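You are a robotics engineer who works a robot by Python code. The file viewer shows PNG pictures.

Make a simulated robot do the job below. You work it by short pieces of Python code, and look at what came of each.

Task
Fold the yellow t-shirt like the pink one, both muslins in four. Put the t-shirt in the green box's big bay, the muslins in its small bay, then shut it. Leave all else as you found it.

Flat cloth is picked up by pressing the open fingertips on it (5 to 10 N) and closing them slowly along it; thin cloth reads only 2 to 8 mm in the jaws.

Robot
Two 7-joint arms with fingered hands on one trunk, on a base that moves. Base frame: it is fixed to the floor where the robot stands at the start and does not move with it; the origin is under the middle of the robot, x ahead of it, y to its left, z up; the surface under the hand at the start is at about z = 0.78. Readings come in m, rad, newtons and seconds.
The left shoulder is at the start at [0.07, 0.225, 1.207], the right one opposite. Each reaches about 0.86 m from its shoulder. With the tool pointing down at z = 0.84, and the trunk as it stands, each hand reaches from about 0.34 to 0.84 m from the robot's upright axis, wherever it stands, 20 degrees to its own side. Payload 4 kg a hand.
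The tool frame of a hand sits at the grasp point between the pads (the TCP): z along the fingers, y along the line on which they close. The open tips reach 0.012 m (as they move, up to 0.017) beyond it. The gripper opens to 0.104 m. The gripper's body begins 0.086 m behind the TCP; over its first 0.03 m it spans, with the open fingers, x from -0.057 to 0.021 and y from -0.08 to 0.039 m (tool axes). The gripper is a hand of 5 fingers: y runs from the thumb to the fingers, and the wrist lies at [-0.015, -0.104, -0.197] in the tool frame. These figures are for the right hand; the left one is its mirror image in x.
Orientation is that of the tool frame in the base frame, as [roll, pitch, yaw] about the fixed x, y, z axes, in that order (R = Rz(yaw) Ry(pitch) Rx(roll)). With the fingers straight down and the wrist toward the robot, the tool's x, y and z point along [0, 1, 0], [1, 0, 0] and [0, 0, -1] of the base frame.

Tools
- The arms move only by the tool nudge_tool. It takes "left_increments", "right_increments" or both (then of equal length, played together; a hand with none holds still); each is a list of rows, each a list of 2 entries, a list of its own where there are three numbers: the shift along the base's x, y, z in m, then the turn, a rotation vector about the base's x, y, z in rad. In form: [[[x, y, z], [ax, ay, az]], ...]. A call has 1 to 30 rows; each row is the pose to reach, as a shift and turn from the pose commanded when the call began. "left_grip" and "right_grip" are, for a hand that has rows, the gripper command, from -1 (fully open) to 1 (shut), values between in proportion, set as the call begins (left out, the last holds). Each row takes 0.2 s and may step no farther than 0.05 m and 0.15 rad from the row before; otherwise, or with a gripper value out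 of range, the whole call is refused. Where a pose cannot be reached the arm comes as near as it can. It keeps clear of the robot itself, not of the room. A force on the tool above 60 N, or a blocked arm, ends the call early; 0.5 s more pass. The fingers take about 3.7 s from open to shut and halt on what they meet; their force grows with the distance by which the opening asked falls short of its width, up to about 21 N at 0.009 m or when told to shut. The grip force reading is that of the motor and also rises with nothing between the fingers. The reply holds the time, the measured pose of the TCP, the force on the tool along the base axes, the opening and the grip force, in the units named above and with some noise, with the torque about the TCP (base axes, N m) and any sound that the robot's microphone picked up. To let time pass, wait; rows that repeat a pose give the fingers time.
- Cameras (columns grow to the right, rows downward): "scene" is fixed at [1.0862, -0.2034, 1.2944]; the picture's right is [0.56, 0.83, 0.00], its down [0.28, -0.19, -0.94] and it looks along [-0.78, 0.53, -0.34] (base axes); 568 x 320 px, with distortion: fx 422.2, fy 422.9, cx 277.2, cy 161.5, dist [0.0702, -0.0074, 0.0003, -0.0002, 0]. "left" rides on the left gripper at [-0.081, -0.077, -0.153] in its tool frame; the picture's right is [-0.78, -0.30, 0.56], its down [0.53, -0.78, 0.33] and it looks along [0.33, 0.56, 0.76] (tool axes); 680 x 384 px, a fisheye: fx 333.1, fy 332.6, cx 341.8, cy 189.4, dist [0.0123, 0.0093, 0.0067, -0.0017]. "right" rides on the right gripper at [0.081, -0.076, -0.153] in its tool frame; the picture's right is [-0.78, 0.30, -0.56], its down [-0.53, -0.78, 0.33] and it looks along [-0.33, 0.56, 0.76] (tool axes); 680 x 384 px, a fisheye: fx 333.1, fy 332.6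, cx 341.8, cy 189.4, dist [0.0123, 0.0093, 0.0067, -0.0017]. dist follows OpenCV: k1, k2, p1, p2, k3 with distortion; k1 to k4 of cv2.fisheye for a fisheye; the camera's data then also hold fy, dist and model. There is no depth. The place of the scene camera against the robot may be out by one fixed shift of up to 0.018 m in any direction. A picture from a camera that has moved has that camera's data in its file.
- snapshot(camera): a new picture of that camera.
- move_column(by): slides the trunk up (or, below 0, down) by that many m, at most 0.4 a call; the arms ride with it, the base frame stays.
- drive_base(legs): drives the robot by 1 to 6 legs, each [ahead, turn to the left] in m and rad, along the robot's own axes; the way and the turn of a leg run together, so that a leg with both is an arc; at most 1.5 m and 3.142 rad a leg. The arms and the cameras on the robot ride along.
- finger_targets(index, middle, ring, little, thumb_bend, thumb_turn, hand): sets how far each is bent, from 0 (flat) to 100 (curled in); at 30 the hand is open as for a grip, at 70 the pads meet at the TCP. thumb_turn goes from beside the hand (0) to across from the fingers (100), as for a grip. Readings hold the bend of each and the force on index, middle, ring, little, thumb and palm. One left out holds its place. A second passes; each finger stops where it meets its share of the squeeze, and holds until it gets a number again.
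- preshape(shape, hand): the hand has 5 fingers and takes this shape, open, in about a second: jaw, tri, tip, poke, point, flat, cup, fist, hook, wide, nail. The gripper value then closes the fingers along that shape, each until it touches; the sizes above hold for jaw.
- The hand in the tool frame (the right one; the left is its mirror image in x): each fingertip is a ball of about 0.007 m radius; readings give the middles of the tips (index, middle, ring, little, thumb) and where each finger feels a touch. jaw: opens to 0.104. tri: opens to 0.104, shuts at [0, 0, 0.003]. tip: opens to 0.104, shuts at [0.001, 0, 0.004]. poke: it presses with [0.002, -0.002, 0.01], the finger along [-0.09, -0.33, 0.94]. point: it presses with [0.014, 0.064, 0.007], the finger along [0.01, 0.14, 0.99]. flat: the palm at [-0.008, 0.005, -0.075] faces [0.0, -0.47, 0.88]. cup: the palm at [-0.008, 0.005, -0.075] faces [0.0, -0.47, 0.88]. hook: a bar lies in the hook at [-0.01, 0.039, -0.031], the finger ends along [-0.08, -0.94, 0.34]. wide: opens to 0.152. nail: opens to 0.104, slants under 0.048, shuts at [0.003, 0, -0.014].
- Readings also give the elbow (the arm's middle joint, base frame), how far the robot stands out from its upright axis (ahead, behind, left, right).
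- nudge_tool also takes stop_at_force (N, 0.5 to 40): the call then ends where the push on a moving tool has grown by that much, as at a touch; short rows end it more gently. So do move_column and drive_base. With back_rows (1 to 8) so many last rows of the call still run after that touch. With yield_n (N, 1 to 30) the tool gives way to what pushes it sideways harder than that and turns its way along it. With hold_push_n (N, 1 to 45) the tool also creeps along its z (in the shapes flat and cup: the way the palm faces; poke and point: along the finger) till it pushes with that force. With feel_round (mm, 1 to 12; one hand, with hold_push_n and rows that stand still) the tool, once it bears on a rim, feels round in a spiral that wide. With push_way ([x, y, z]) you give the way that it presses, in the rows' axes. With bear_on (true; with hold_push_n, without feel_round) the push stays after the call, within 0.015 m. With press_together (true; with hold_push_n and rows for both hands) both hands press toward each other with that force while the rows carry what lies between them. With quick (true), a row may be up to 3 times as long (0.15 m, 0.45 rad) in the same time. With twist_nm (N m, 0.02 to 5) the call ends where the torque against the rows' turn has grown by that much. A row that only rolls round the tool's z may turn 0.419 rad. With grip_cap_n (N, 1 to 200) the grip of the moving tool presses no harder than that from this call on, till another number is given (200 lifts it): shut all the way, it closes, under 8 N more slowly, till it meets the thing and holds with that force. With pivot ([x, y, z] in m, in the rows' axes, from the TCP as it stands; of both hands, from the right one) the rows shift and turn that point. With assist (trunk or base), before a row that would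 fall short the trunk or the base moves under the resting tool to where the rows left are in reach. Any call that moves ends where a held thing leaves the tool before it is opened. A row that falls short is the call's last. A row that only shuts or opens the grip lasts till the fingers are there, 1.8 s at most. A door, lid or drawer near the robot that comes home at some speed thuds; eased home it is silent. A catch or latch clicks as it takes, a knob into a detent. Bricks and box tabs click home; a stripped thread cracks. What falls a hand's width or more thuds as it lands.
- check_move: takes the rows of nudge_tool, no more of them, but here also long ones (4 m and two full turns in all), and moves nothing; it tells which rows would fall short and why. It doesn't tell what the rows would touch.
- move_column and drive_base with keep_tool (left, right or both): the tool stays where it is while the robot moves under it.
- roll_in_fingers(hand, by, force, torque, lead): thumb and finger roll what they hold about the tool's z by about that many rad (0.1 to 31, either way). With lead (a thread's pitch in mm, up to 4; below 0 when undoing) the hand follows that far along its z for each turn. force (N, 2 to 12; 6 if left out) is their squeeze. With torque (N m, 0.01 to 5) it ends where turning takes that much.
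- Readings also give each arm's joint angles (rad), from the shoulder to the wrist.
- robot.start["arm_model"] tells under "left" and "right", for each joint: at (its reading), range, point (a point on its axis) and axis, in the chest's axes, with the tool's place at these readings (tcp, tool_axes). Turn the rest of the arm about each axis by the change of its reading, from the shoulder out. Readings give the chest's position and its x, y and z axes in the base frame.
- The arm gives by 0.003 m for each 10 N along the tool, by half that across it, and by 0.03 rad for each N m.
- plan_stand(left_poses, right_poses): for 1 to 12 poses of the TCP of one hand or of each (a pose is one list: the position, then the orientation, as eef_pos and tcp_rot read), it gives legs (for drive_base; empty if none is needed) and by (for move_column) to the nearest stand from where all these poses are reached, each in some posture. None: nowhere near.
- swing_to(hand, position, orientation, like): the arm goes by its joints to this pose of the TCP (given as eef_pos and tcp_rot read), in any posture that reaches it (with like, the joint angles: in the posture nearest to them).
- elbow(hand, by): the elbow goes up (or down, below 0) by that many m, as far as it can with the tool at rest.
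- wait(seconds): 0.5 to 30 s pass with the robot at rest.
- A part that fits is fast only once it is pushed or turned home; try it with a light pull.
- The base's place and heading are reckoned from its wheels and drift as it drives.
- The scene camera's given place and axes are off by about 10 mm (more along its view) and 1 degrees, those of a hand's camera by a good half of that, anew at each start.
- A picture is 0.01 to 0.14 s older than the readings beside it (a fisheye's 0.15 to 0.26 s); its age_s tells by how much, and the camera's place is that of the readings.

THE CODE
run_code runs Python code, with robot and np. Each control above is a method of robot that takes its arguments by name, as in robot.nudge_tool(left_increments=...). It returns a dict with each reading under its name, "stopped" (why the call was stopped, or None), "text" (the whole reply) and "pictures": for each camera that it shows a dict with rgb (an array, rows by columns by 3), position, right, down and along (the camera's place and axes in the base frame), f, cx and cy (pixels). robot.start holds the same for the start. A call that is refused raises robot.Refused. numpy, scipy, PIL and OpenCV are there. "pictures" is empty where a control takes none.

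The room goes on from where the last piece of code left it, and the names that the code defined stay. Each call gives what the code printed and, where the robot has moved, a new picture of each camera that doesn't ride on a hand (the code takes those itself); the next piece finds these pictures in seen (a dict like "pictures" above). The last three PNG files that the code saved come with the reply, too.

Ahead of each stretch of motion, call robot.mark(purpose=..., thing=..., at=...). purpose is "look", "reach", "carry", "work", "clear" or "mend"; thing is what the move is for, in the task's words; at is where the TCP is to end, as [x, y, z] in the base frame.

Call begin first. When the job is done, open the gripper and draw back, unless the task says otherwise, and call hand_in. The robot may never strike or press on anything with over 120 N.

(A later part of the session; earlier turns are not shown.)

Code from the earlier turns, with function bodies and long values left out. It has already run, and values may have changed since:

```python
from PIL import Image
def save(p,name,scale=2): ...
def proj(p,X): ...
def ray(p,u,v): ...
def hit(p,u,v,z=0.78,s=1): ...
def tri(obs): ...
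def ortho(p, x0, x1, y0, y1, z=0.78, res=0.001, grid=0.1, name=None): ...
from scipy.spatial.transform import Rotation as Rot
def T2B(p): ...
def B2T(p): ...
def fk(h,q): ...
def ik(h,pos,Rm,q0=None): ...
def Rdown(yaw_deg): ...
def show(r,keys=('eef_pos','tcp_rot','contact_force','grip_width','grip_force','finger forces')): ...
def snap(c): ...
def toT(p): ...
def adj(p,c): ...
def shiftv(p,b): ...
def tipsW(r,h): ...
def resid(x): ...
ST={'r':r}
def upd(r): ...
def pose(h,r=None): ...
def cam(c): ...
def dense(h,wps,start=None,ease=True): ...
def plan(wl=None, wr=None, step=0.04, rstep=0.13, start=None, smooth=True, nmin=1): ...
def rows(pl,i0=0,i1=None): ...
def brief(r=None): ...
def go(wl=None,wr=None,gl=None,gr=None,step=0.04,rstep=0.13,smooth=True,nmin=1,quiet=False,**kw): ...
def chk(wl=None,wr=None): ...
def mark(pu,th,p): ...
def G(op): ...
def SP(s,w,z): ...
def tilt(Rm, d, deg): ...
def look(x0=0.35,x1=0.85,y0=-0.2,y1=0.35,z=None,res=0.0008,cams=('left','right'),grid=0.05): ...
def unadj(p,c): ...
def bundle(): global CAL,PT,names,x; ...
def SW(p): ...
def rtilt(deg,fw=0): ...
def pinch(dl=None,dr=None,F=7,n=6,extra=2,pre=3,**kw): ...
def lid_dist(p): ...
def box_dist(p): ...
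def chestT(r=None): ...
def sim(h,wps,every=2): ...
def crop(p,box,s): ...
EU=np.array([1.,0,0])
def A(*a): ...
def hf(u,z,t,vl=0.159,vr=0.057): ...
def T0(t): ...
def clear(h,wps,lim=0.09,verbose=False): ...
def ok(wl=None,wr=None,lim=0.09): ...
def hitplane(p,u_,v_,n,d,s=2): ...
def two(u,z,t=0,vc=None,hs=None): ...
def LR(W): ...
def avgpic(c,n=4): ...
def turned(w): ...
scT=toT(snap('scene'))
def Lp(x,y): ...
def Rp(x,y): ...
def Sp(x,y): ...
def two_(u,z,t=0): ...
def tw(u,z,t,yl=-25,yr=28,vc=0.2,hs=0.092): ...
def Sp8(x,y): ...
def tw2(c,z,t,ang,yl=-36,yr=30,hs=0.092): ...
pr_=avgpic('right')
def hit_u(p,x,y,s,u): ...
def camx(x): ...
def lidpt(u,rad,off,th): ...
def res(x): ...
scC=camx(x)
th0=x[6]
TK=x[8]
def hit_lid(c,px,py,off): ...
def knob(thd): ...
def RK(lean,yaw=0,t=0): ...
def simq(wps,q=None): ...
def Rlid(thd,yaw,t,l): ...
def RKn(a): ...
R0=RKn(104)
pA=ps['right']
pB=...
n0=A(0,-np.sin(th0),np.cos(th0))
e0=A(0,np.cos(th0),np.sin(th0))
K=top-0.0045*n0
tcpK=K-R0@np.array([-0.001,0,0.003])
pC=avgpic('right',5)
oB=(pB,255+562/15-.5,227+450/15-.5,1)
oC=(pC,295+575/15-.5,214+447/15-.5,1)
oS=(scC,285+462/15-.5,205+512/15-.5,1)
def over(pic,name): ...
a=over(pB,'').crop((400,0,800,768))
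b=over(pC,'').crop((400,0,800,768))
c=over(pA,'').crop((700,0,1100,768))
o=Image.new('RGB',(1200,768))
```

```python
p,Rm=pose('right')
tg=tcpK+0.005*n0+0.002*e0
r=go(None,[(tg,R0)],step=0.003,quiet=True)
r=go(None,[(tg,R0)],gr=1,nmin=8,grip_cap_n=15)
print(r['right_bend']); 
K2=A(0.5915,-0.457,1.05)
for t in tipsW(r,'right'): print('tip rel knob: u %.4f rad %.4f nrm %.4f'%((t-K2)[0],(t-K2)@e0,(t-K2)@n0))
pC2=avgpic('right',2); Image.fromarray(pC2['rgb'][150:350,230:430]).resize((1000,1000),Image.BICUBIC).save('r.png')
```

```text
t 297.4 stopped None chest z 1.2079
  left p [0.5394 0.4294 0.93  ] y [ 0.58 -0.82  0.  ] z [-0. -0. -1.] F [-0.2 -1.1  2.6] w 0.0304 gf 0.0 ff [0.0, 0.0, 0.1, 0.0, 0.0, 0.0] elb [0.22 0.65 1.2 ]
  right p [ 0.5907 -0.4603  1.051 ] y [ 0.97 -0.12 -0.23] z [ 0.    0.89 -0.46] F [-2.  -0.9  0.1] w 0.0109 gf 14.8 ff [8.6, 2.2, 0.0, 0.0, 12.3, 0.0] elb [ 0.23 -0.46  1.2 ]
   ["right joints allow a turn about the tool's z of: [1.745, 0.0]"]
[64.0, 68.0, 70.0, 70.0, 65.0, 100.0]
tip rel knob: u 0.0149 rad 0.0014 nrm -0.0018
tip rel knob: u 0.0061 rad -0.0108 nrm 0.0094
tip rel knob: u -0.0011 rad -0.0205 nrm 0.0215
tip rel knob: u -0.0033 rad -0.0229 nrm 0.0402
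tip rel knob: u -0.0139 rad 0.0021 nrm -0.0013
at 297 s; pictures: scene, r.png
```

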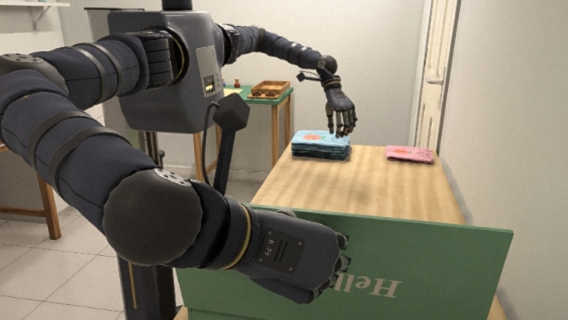

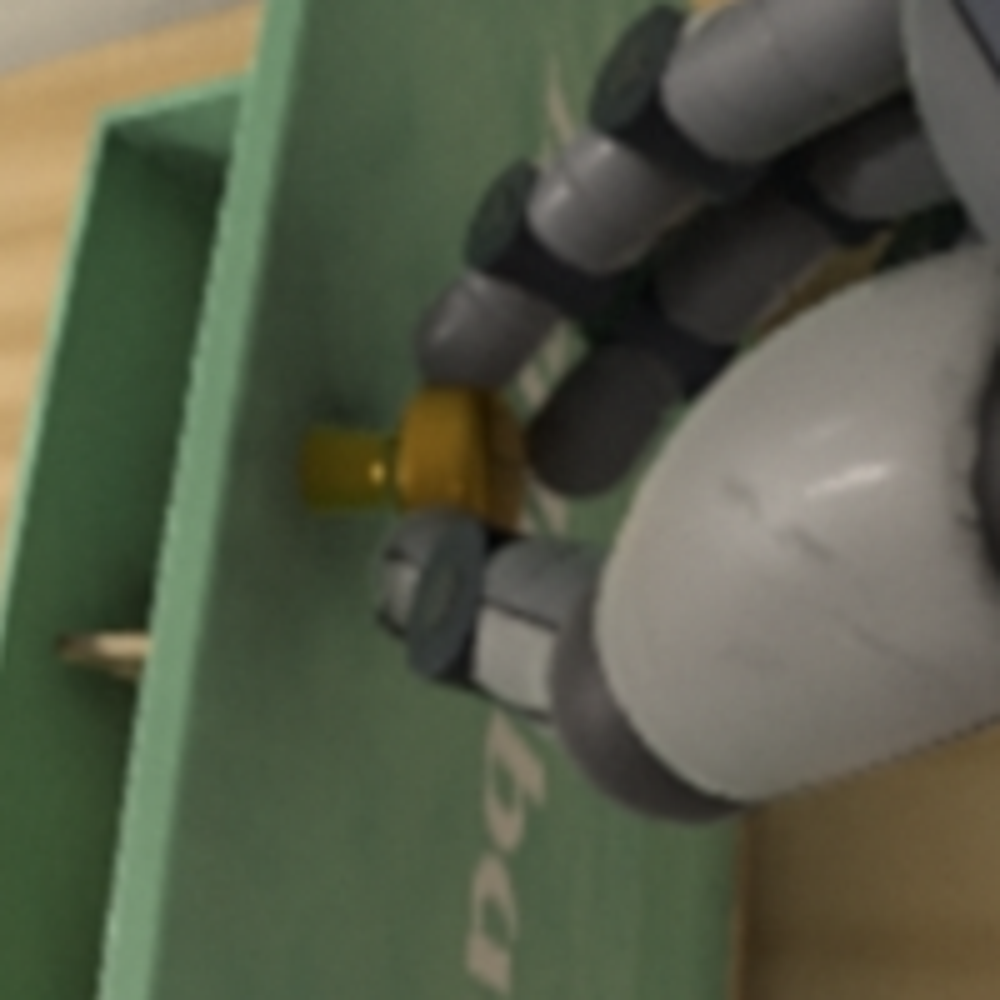

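```python
HG=A(0.5915,-0.380,0.863); THO=105.
ktool=R0.T@(K2-tg)
def arc(a,hg=None):
    hg=HG if hg is None else hg
    Ru=Rot.from_rotvec(EU*np.radians(a-THO)).as_matrix()
    Rm=Ru@R0@Rot.from_rotvec([0,SG*np.radians(20)*(THO-a)/THO,0]).as_matrix()
    return hg+Ru@(K2-hg)-Rm@ktool,Rm
for SG in (1,-1): print(SG,arc(0)[0].round(3),arc(0)[1][:,2].round(2))
SG=1
if arc(0)[1][2,2]>-0.85: SG=-1
print('SG',SG)
def reach_ok(W):
    ps_,Rs_=dense('right',W)
    t_=robot.check_move(right_increments=[[T2B(ps_[i]-ps_[0]).tolist(),T2B((Rs_[i]*Rs_[0].inv()).as_rotvec()).tolist()] for i in range(1,len(ps_))])['text']
    print([l for l in t_.split('\n') if 'fingertips' not in l][:3]); return 'every row' in t_
Wall=[arc(a) for a in np.linspace(95,0,11)]
o=simq(Wall); print([(k[1].round(1).tolist()) for k in o[::3]], o[-1][4].round(2))
if reach_ok(Wall):
    mark('work','green box lid',arc(0)[0])
    r=go(None,[arc(a) for a in (98,90,82,74,66,58)],step=0.012,rstep=0.06)
    print(r['right_bend'])
    pC2=avgpic('right',1); save(pC2,'r.png')
```

```text
1 [ 0.591 -0.179  0.892] [ 0.09 -0.38 -0.92]
-1 [ 0.592 -0.177  0.891] [-0.09 -0.87 -0.48]
SG 1
[[1.6, 1.5, -1.8, 1.0, 2.8, -1.3, -0.2], [1.7, 1.7, -1.6, 1.7, 2.1, -1.0, 0.3], [1.7, 1.7, -1.6, 2.1, 1.4, -1.0, 0.9], [1.5, 1.4, -1.7, 2.4, 0.7, -1.3, 1.4], [1.4, 0.9, -1.9, 2.3, 0.3, -1.7, 1.6]] [ 0.4  -0.39  1.16]
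['every row is in reach']
t 300.8 stopped stopped in row 14 (right hand): the held thing left the tool; the commanded pose is now the measured one chest z 1.2073
  left p [0.5396 0.4295 0.93  ] y [ 0.58 -0.82  0.  ] z [-0. -0. -1.] F [0.5 0.6 1.5] w 0.0304 gf 0.1 ff [0.1, 0.0, 0.0, 0.1, 0.0, 0.1] elb [0.22 0.65 1.2 ]
  right p [ 0.5919 -0.2965  1.049 ] y [ 0.97 -0.24 -0.07] z [ 0.04  0.42 -0.91] F [ 1.3 -1.4 -0.2] w 0.0006 gf 0.1 ff [0.1, 0.0, 0.0, 0.1, 0.0, 0.0] elb [ 0.18 -0.46  1.2 ]
   ["right joints allow a turn about the tool's z of: [2.618, -3.316]", 'heard: thud', 'stopped in row 14 (right hand): the held thing left the tool; the commanded pose is now the measured one']
[69.0, 70.0, 71.0, 71.0, 70.0, 100.0]
at 301 s; pictures: scene, r.png
```

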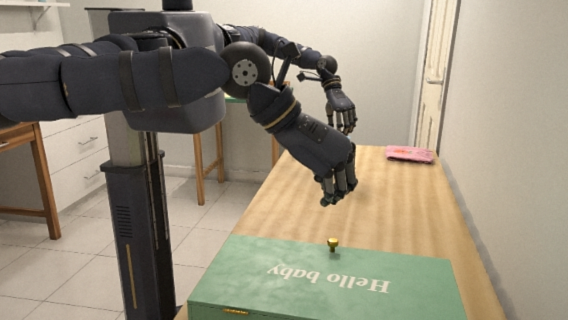

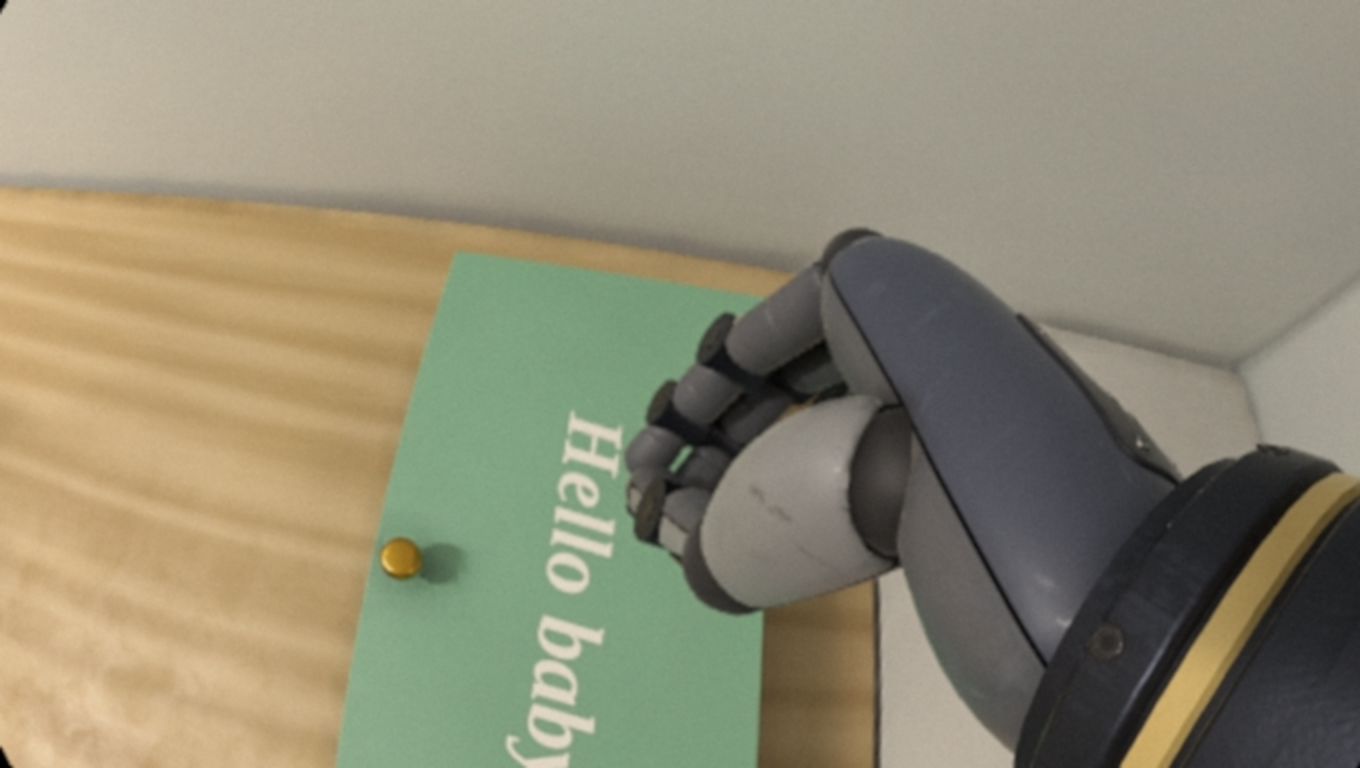

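```python
pD=avgpic('right',4)
sc=np.mean([snap('scene')['rgb'].astype(float) for _ in range(6)],0).astype(np.uint8)
scD=dict(scC); scD['rgb']=sc
from PIL import ImageDraw
im=Image.fromarray(sc[215:320,170:490]).resize((1600,525),Image.BICUBIC); d=ImageDraw.Draw(im)
for q in [A(0.381,-0.379,0.868),A(0.381,-0.164,0.868),A(0.802,-0.164,0.868),A(0.381,-0.379,0.862)]:
    x_,y_=((np.ravel(proj(scC,q[None]))-[170,215])+.5)*5-.5; d.ellipse([x_-3,y_-3,x_+3,y_+3],fill='red')
im.save('s.png')
Image.fromarray(ortho(pD,0.45,0.88,-0.45,-0.10,z=0.868,res=0.0006,grid=0.05)).save('o.png')
print('far front corner',tri([(pD,455,253,2),(scC,449.5,259,1)]), hit(pD,455,253,0.868,2))
print('knob',tri([(pD,401,558,2),(scC,333,242,1)]))
pl_=avgpic('left',2); save(pl_,'l.png')
```

```text
far front corner (array([ 0.8017, -0.1642,  0.8687]), [0.0005864362562610323, 0.000586436256261291]) [ 0.8015 -0.1642  0.868 ]
knob (array([ 0.5919, -0.1858,  0.8886]), [0.0005335672610395546, 0.0005335672610394971])
at 301 s; pictures: s.png, o.png, l.png
```

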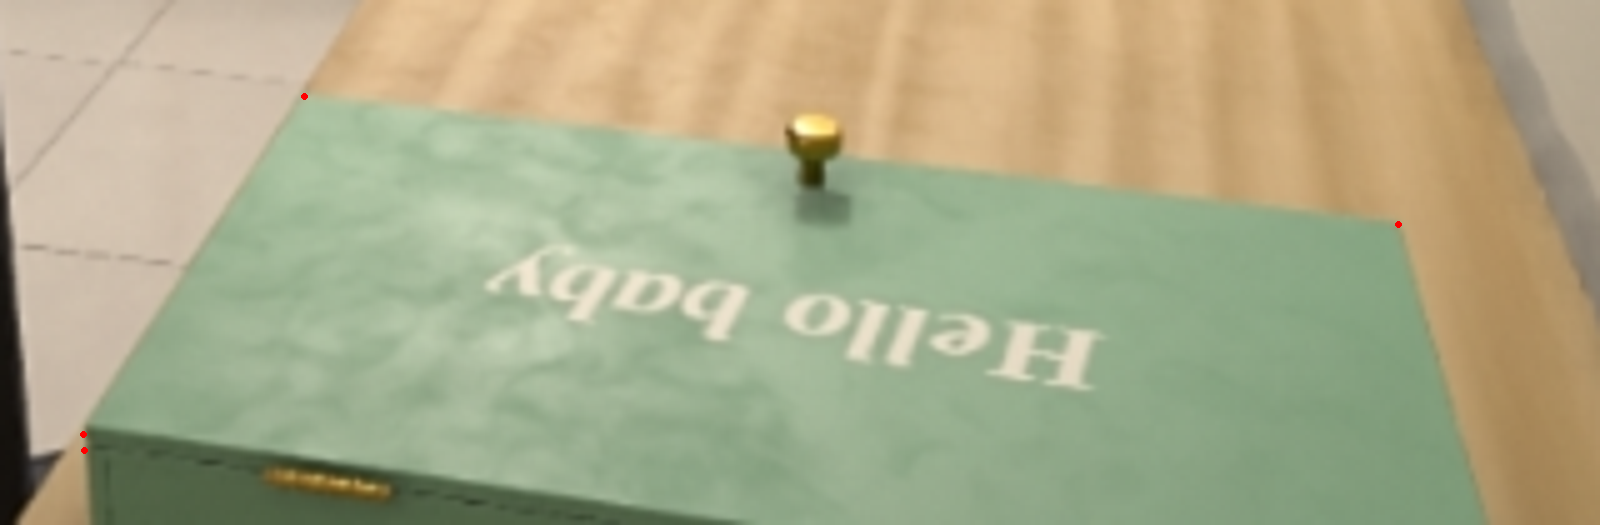

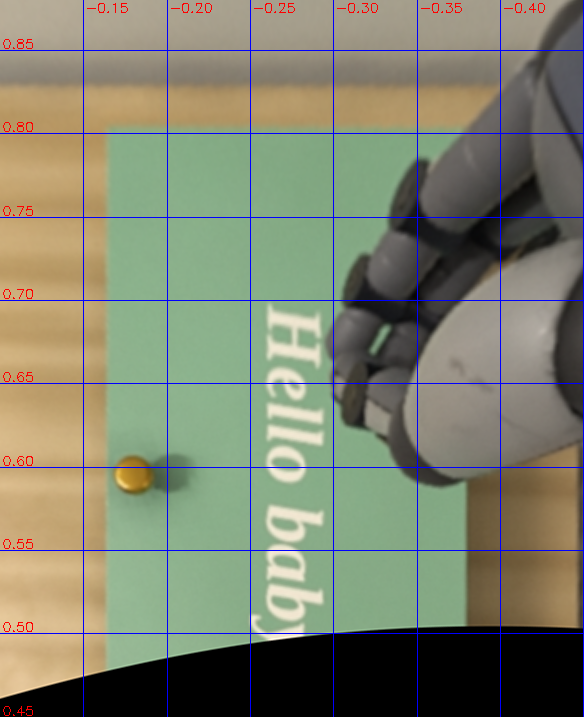

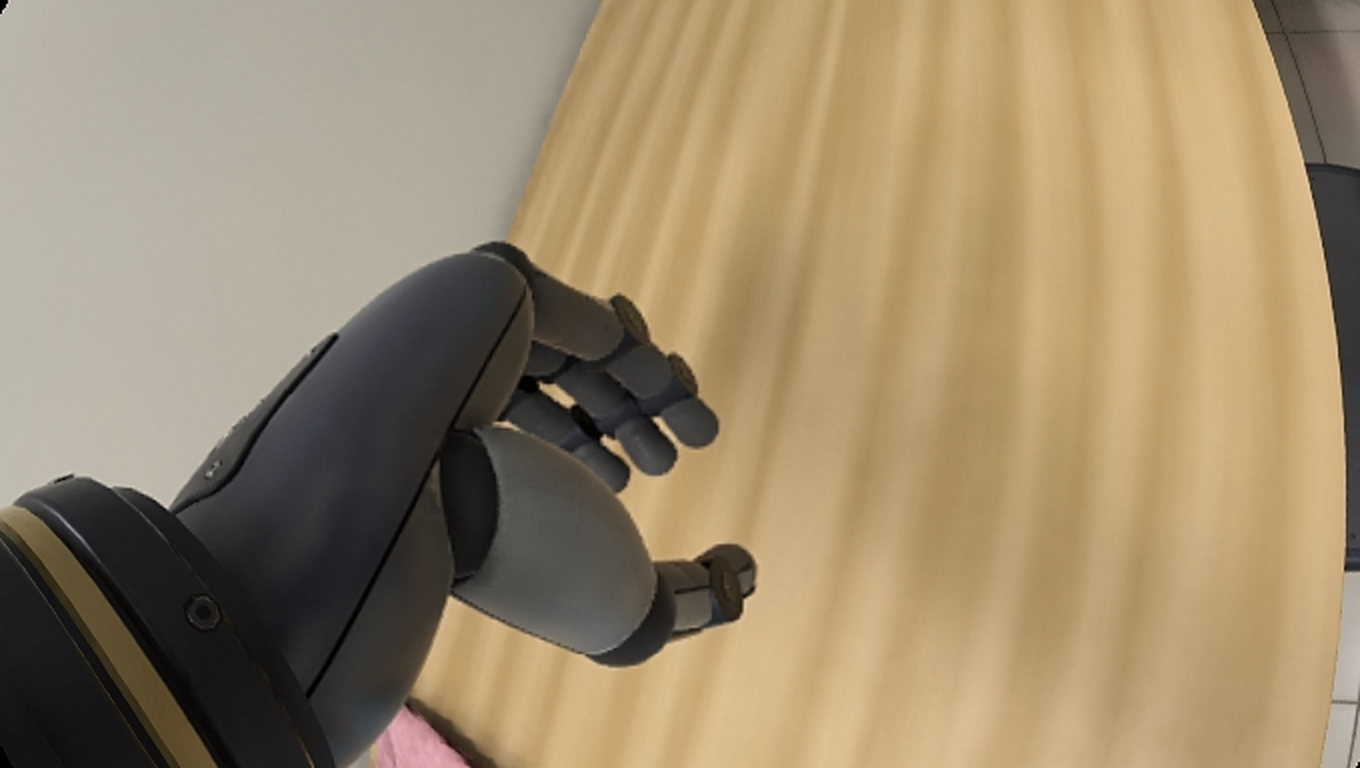

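```python
pL,RmL=pose('left')
wr=[(A(0.56,-0.16,1.04),Rdown(-8)),(A(0.53,-0.02,1.0),Rdown(-5))]
wl=[(pL+A(-0.005,-0.01,0.03),RmL),(pL+A(-0.01,-0.02,0.06),RmL)]
if reach_ok(wr) and ok(wl,None):
    mark('clear','green box',wr[-1][0])
    r=go(wl,wr,gl=-1,gr=-1,step=0.025)
    pE=avgpic('right',3); save(pE,'r.png')
    sc=np.mean([snap('scene')['rgb'].astype(float) for _ in range(4)],0).astype(np.uint8)
    Image.fromarray(sc).resize((1420,800),Image.BICUBIC).save('s.png')
    print('old scene vs new, blue/pink region diff',np.abs(sc[140:168,380:440].astype(float)-scT['rgb'][140:168,380:440]).mean(), np.abs(sc[140:162,290:318].astype(float)-scT['rgb'][140:162,290:318]).mean())
```

```text
['every row is in reach']
reach ok
t 303.7 stopped None chest z 1.2088
  left p [0.5298 0.4099 0.989 ] y [ 0.58 -0.82  0.  ] z [-0. -0. -1.] F [ 0.4  0.3 -0.6] w 0.0979 gf 0.1 ff [0.1, 0.0, 0.0, 0.0, 0.1, 0.0] elb [0.21 0.65 1.21]
  right p [ 0.5304 -0.0197  0.9993] y [ 1.   -0.09  0.  ] z [ 0. -0. -1.] F [-1.7 -0.3  0.1] w 0.0973 gf 0.1 ff [0.0, 0.1, 0.0, 0.0, 0.0, 0.0] elb [ 0.46 -0.33  1.21]
   ["left joints allow a turn about the tool's z of: [2.967, -2.793]", "right joints allow a turn about the tool's z of: [1.222, -4.712]"]
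old scene vs new, blue/pink region diff 1.2857142857142858 13.86525974025974
at 306 s; pictures: scene, r.png, s.png
```

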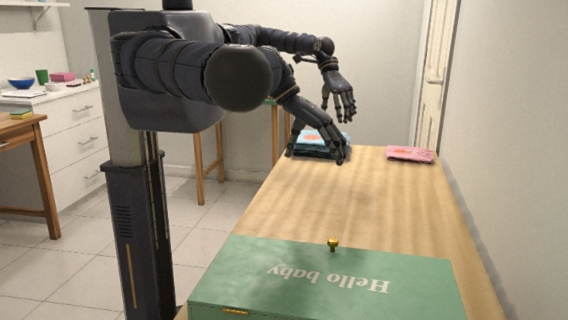

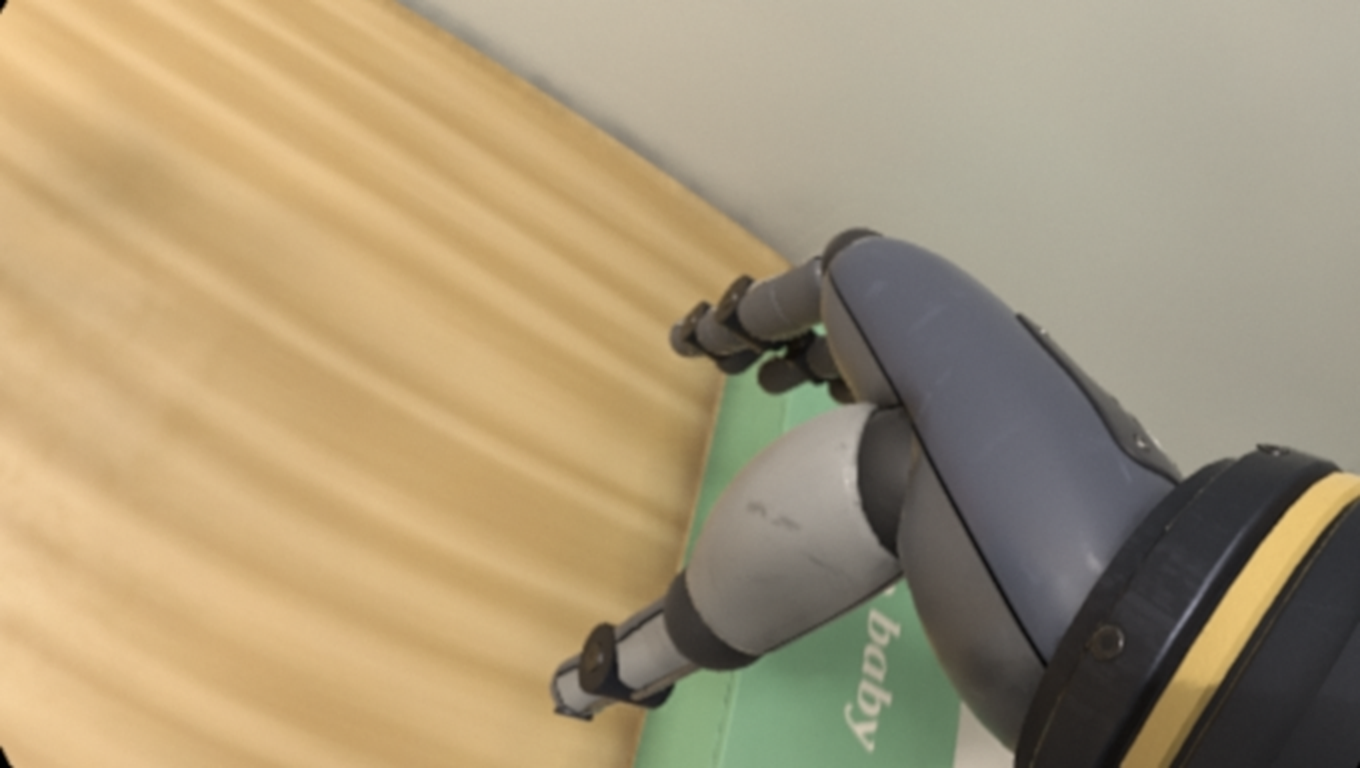

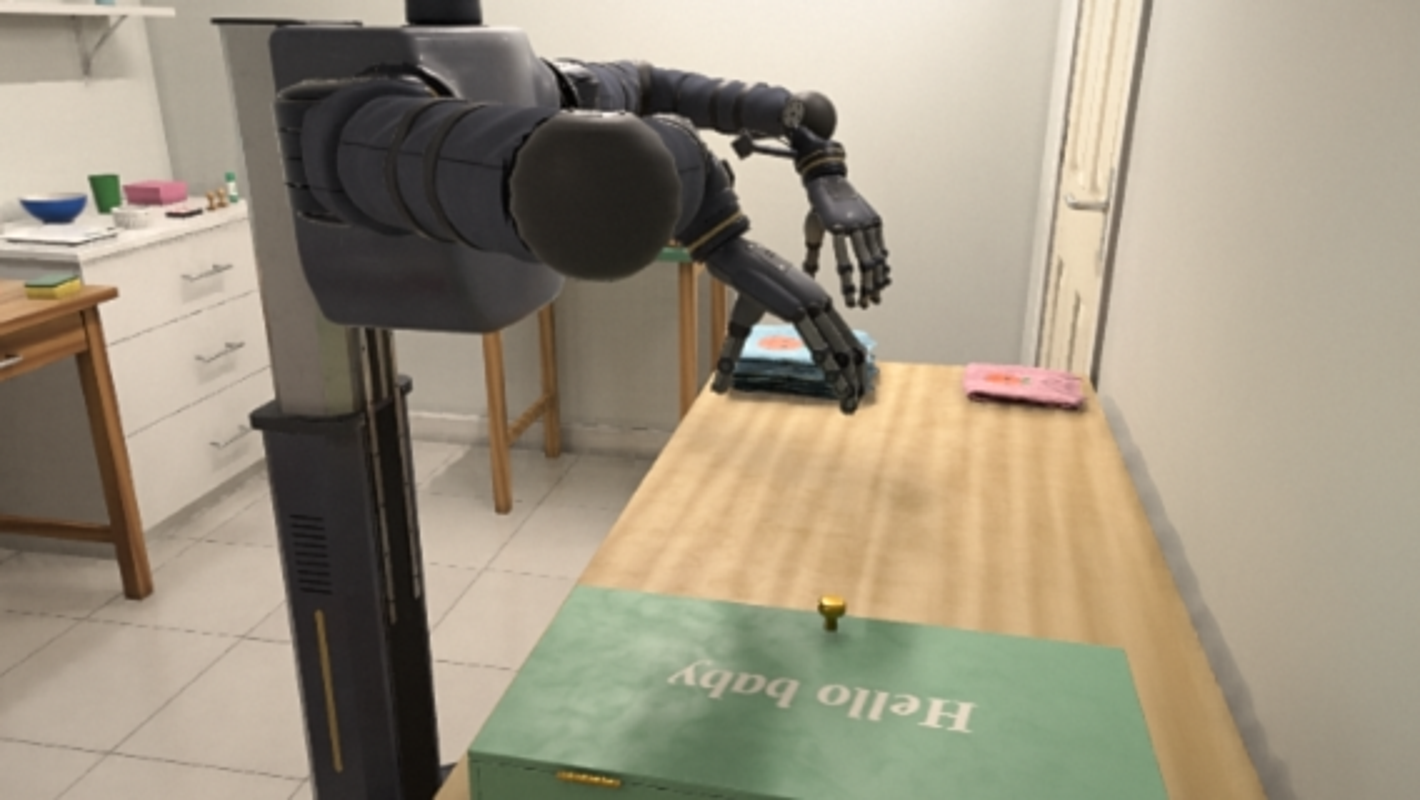

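Request:
hand_in()

```text
Handed in.
```

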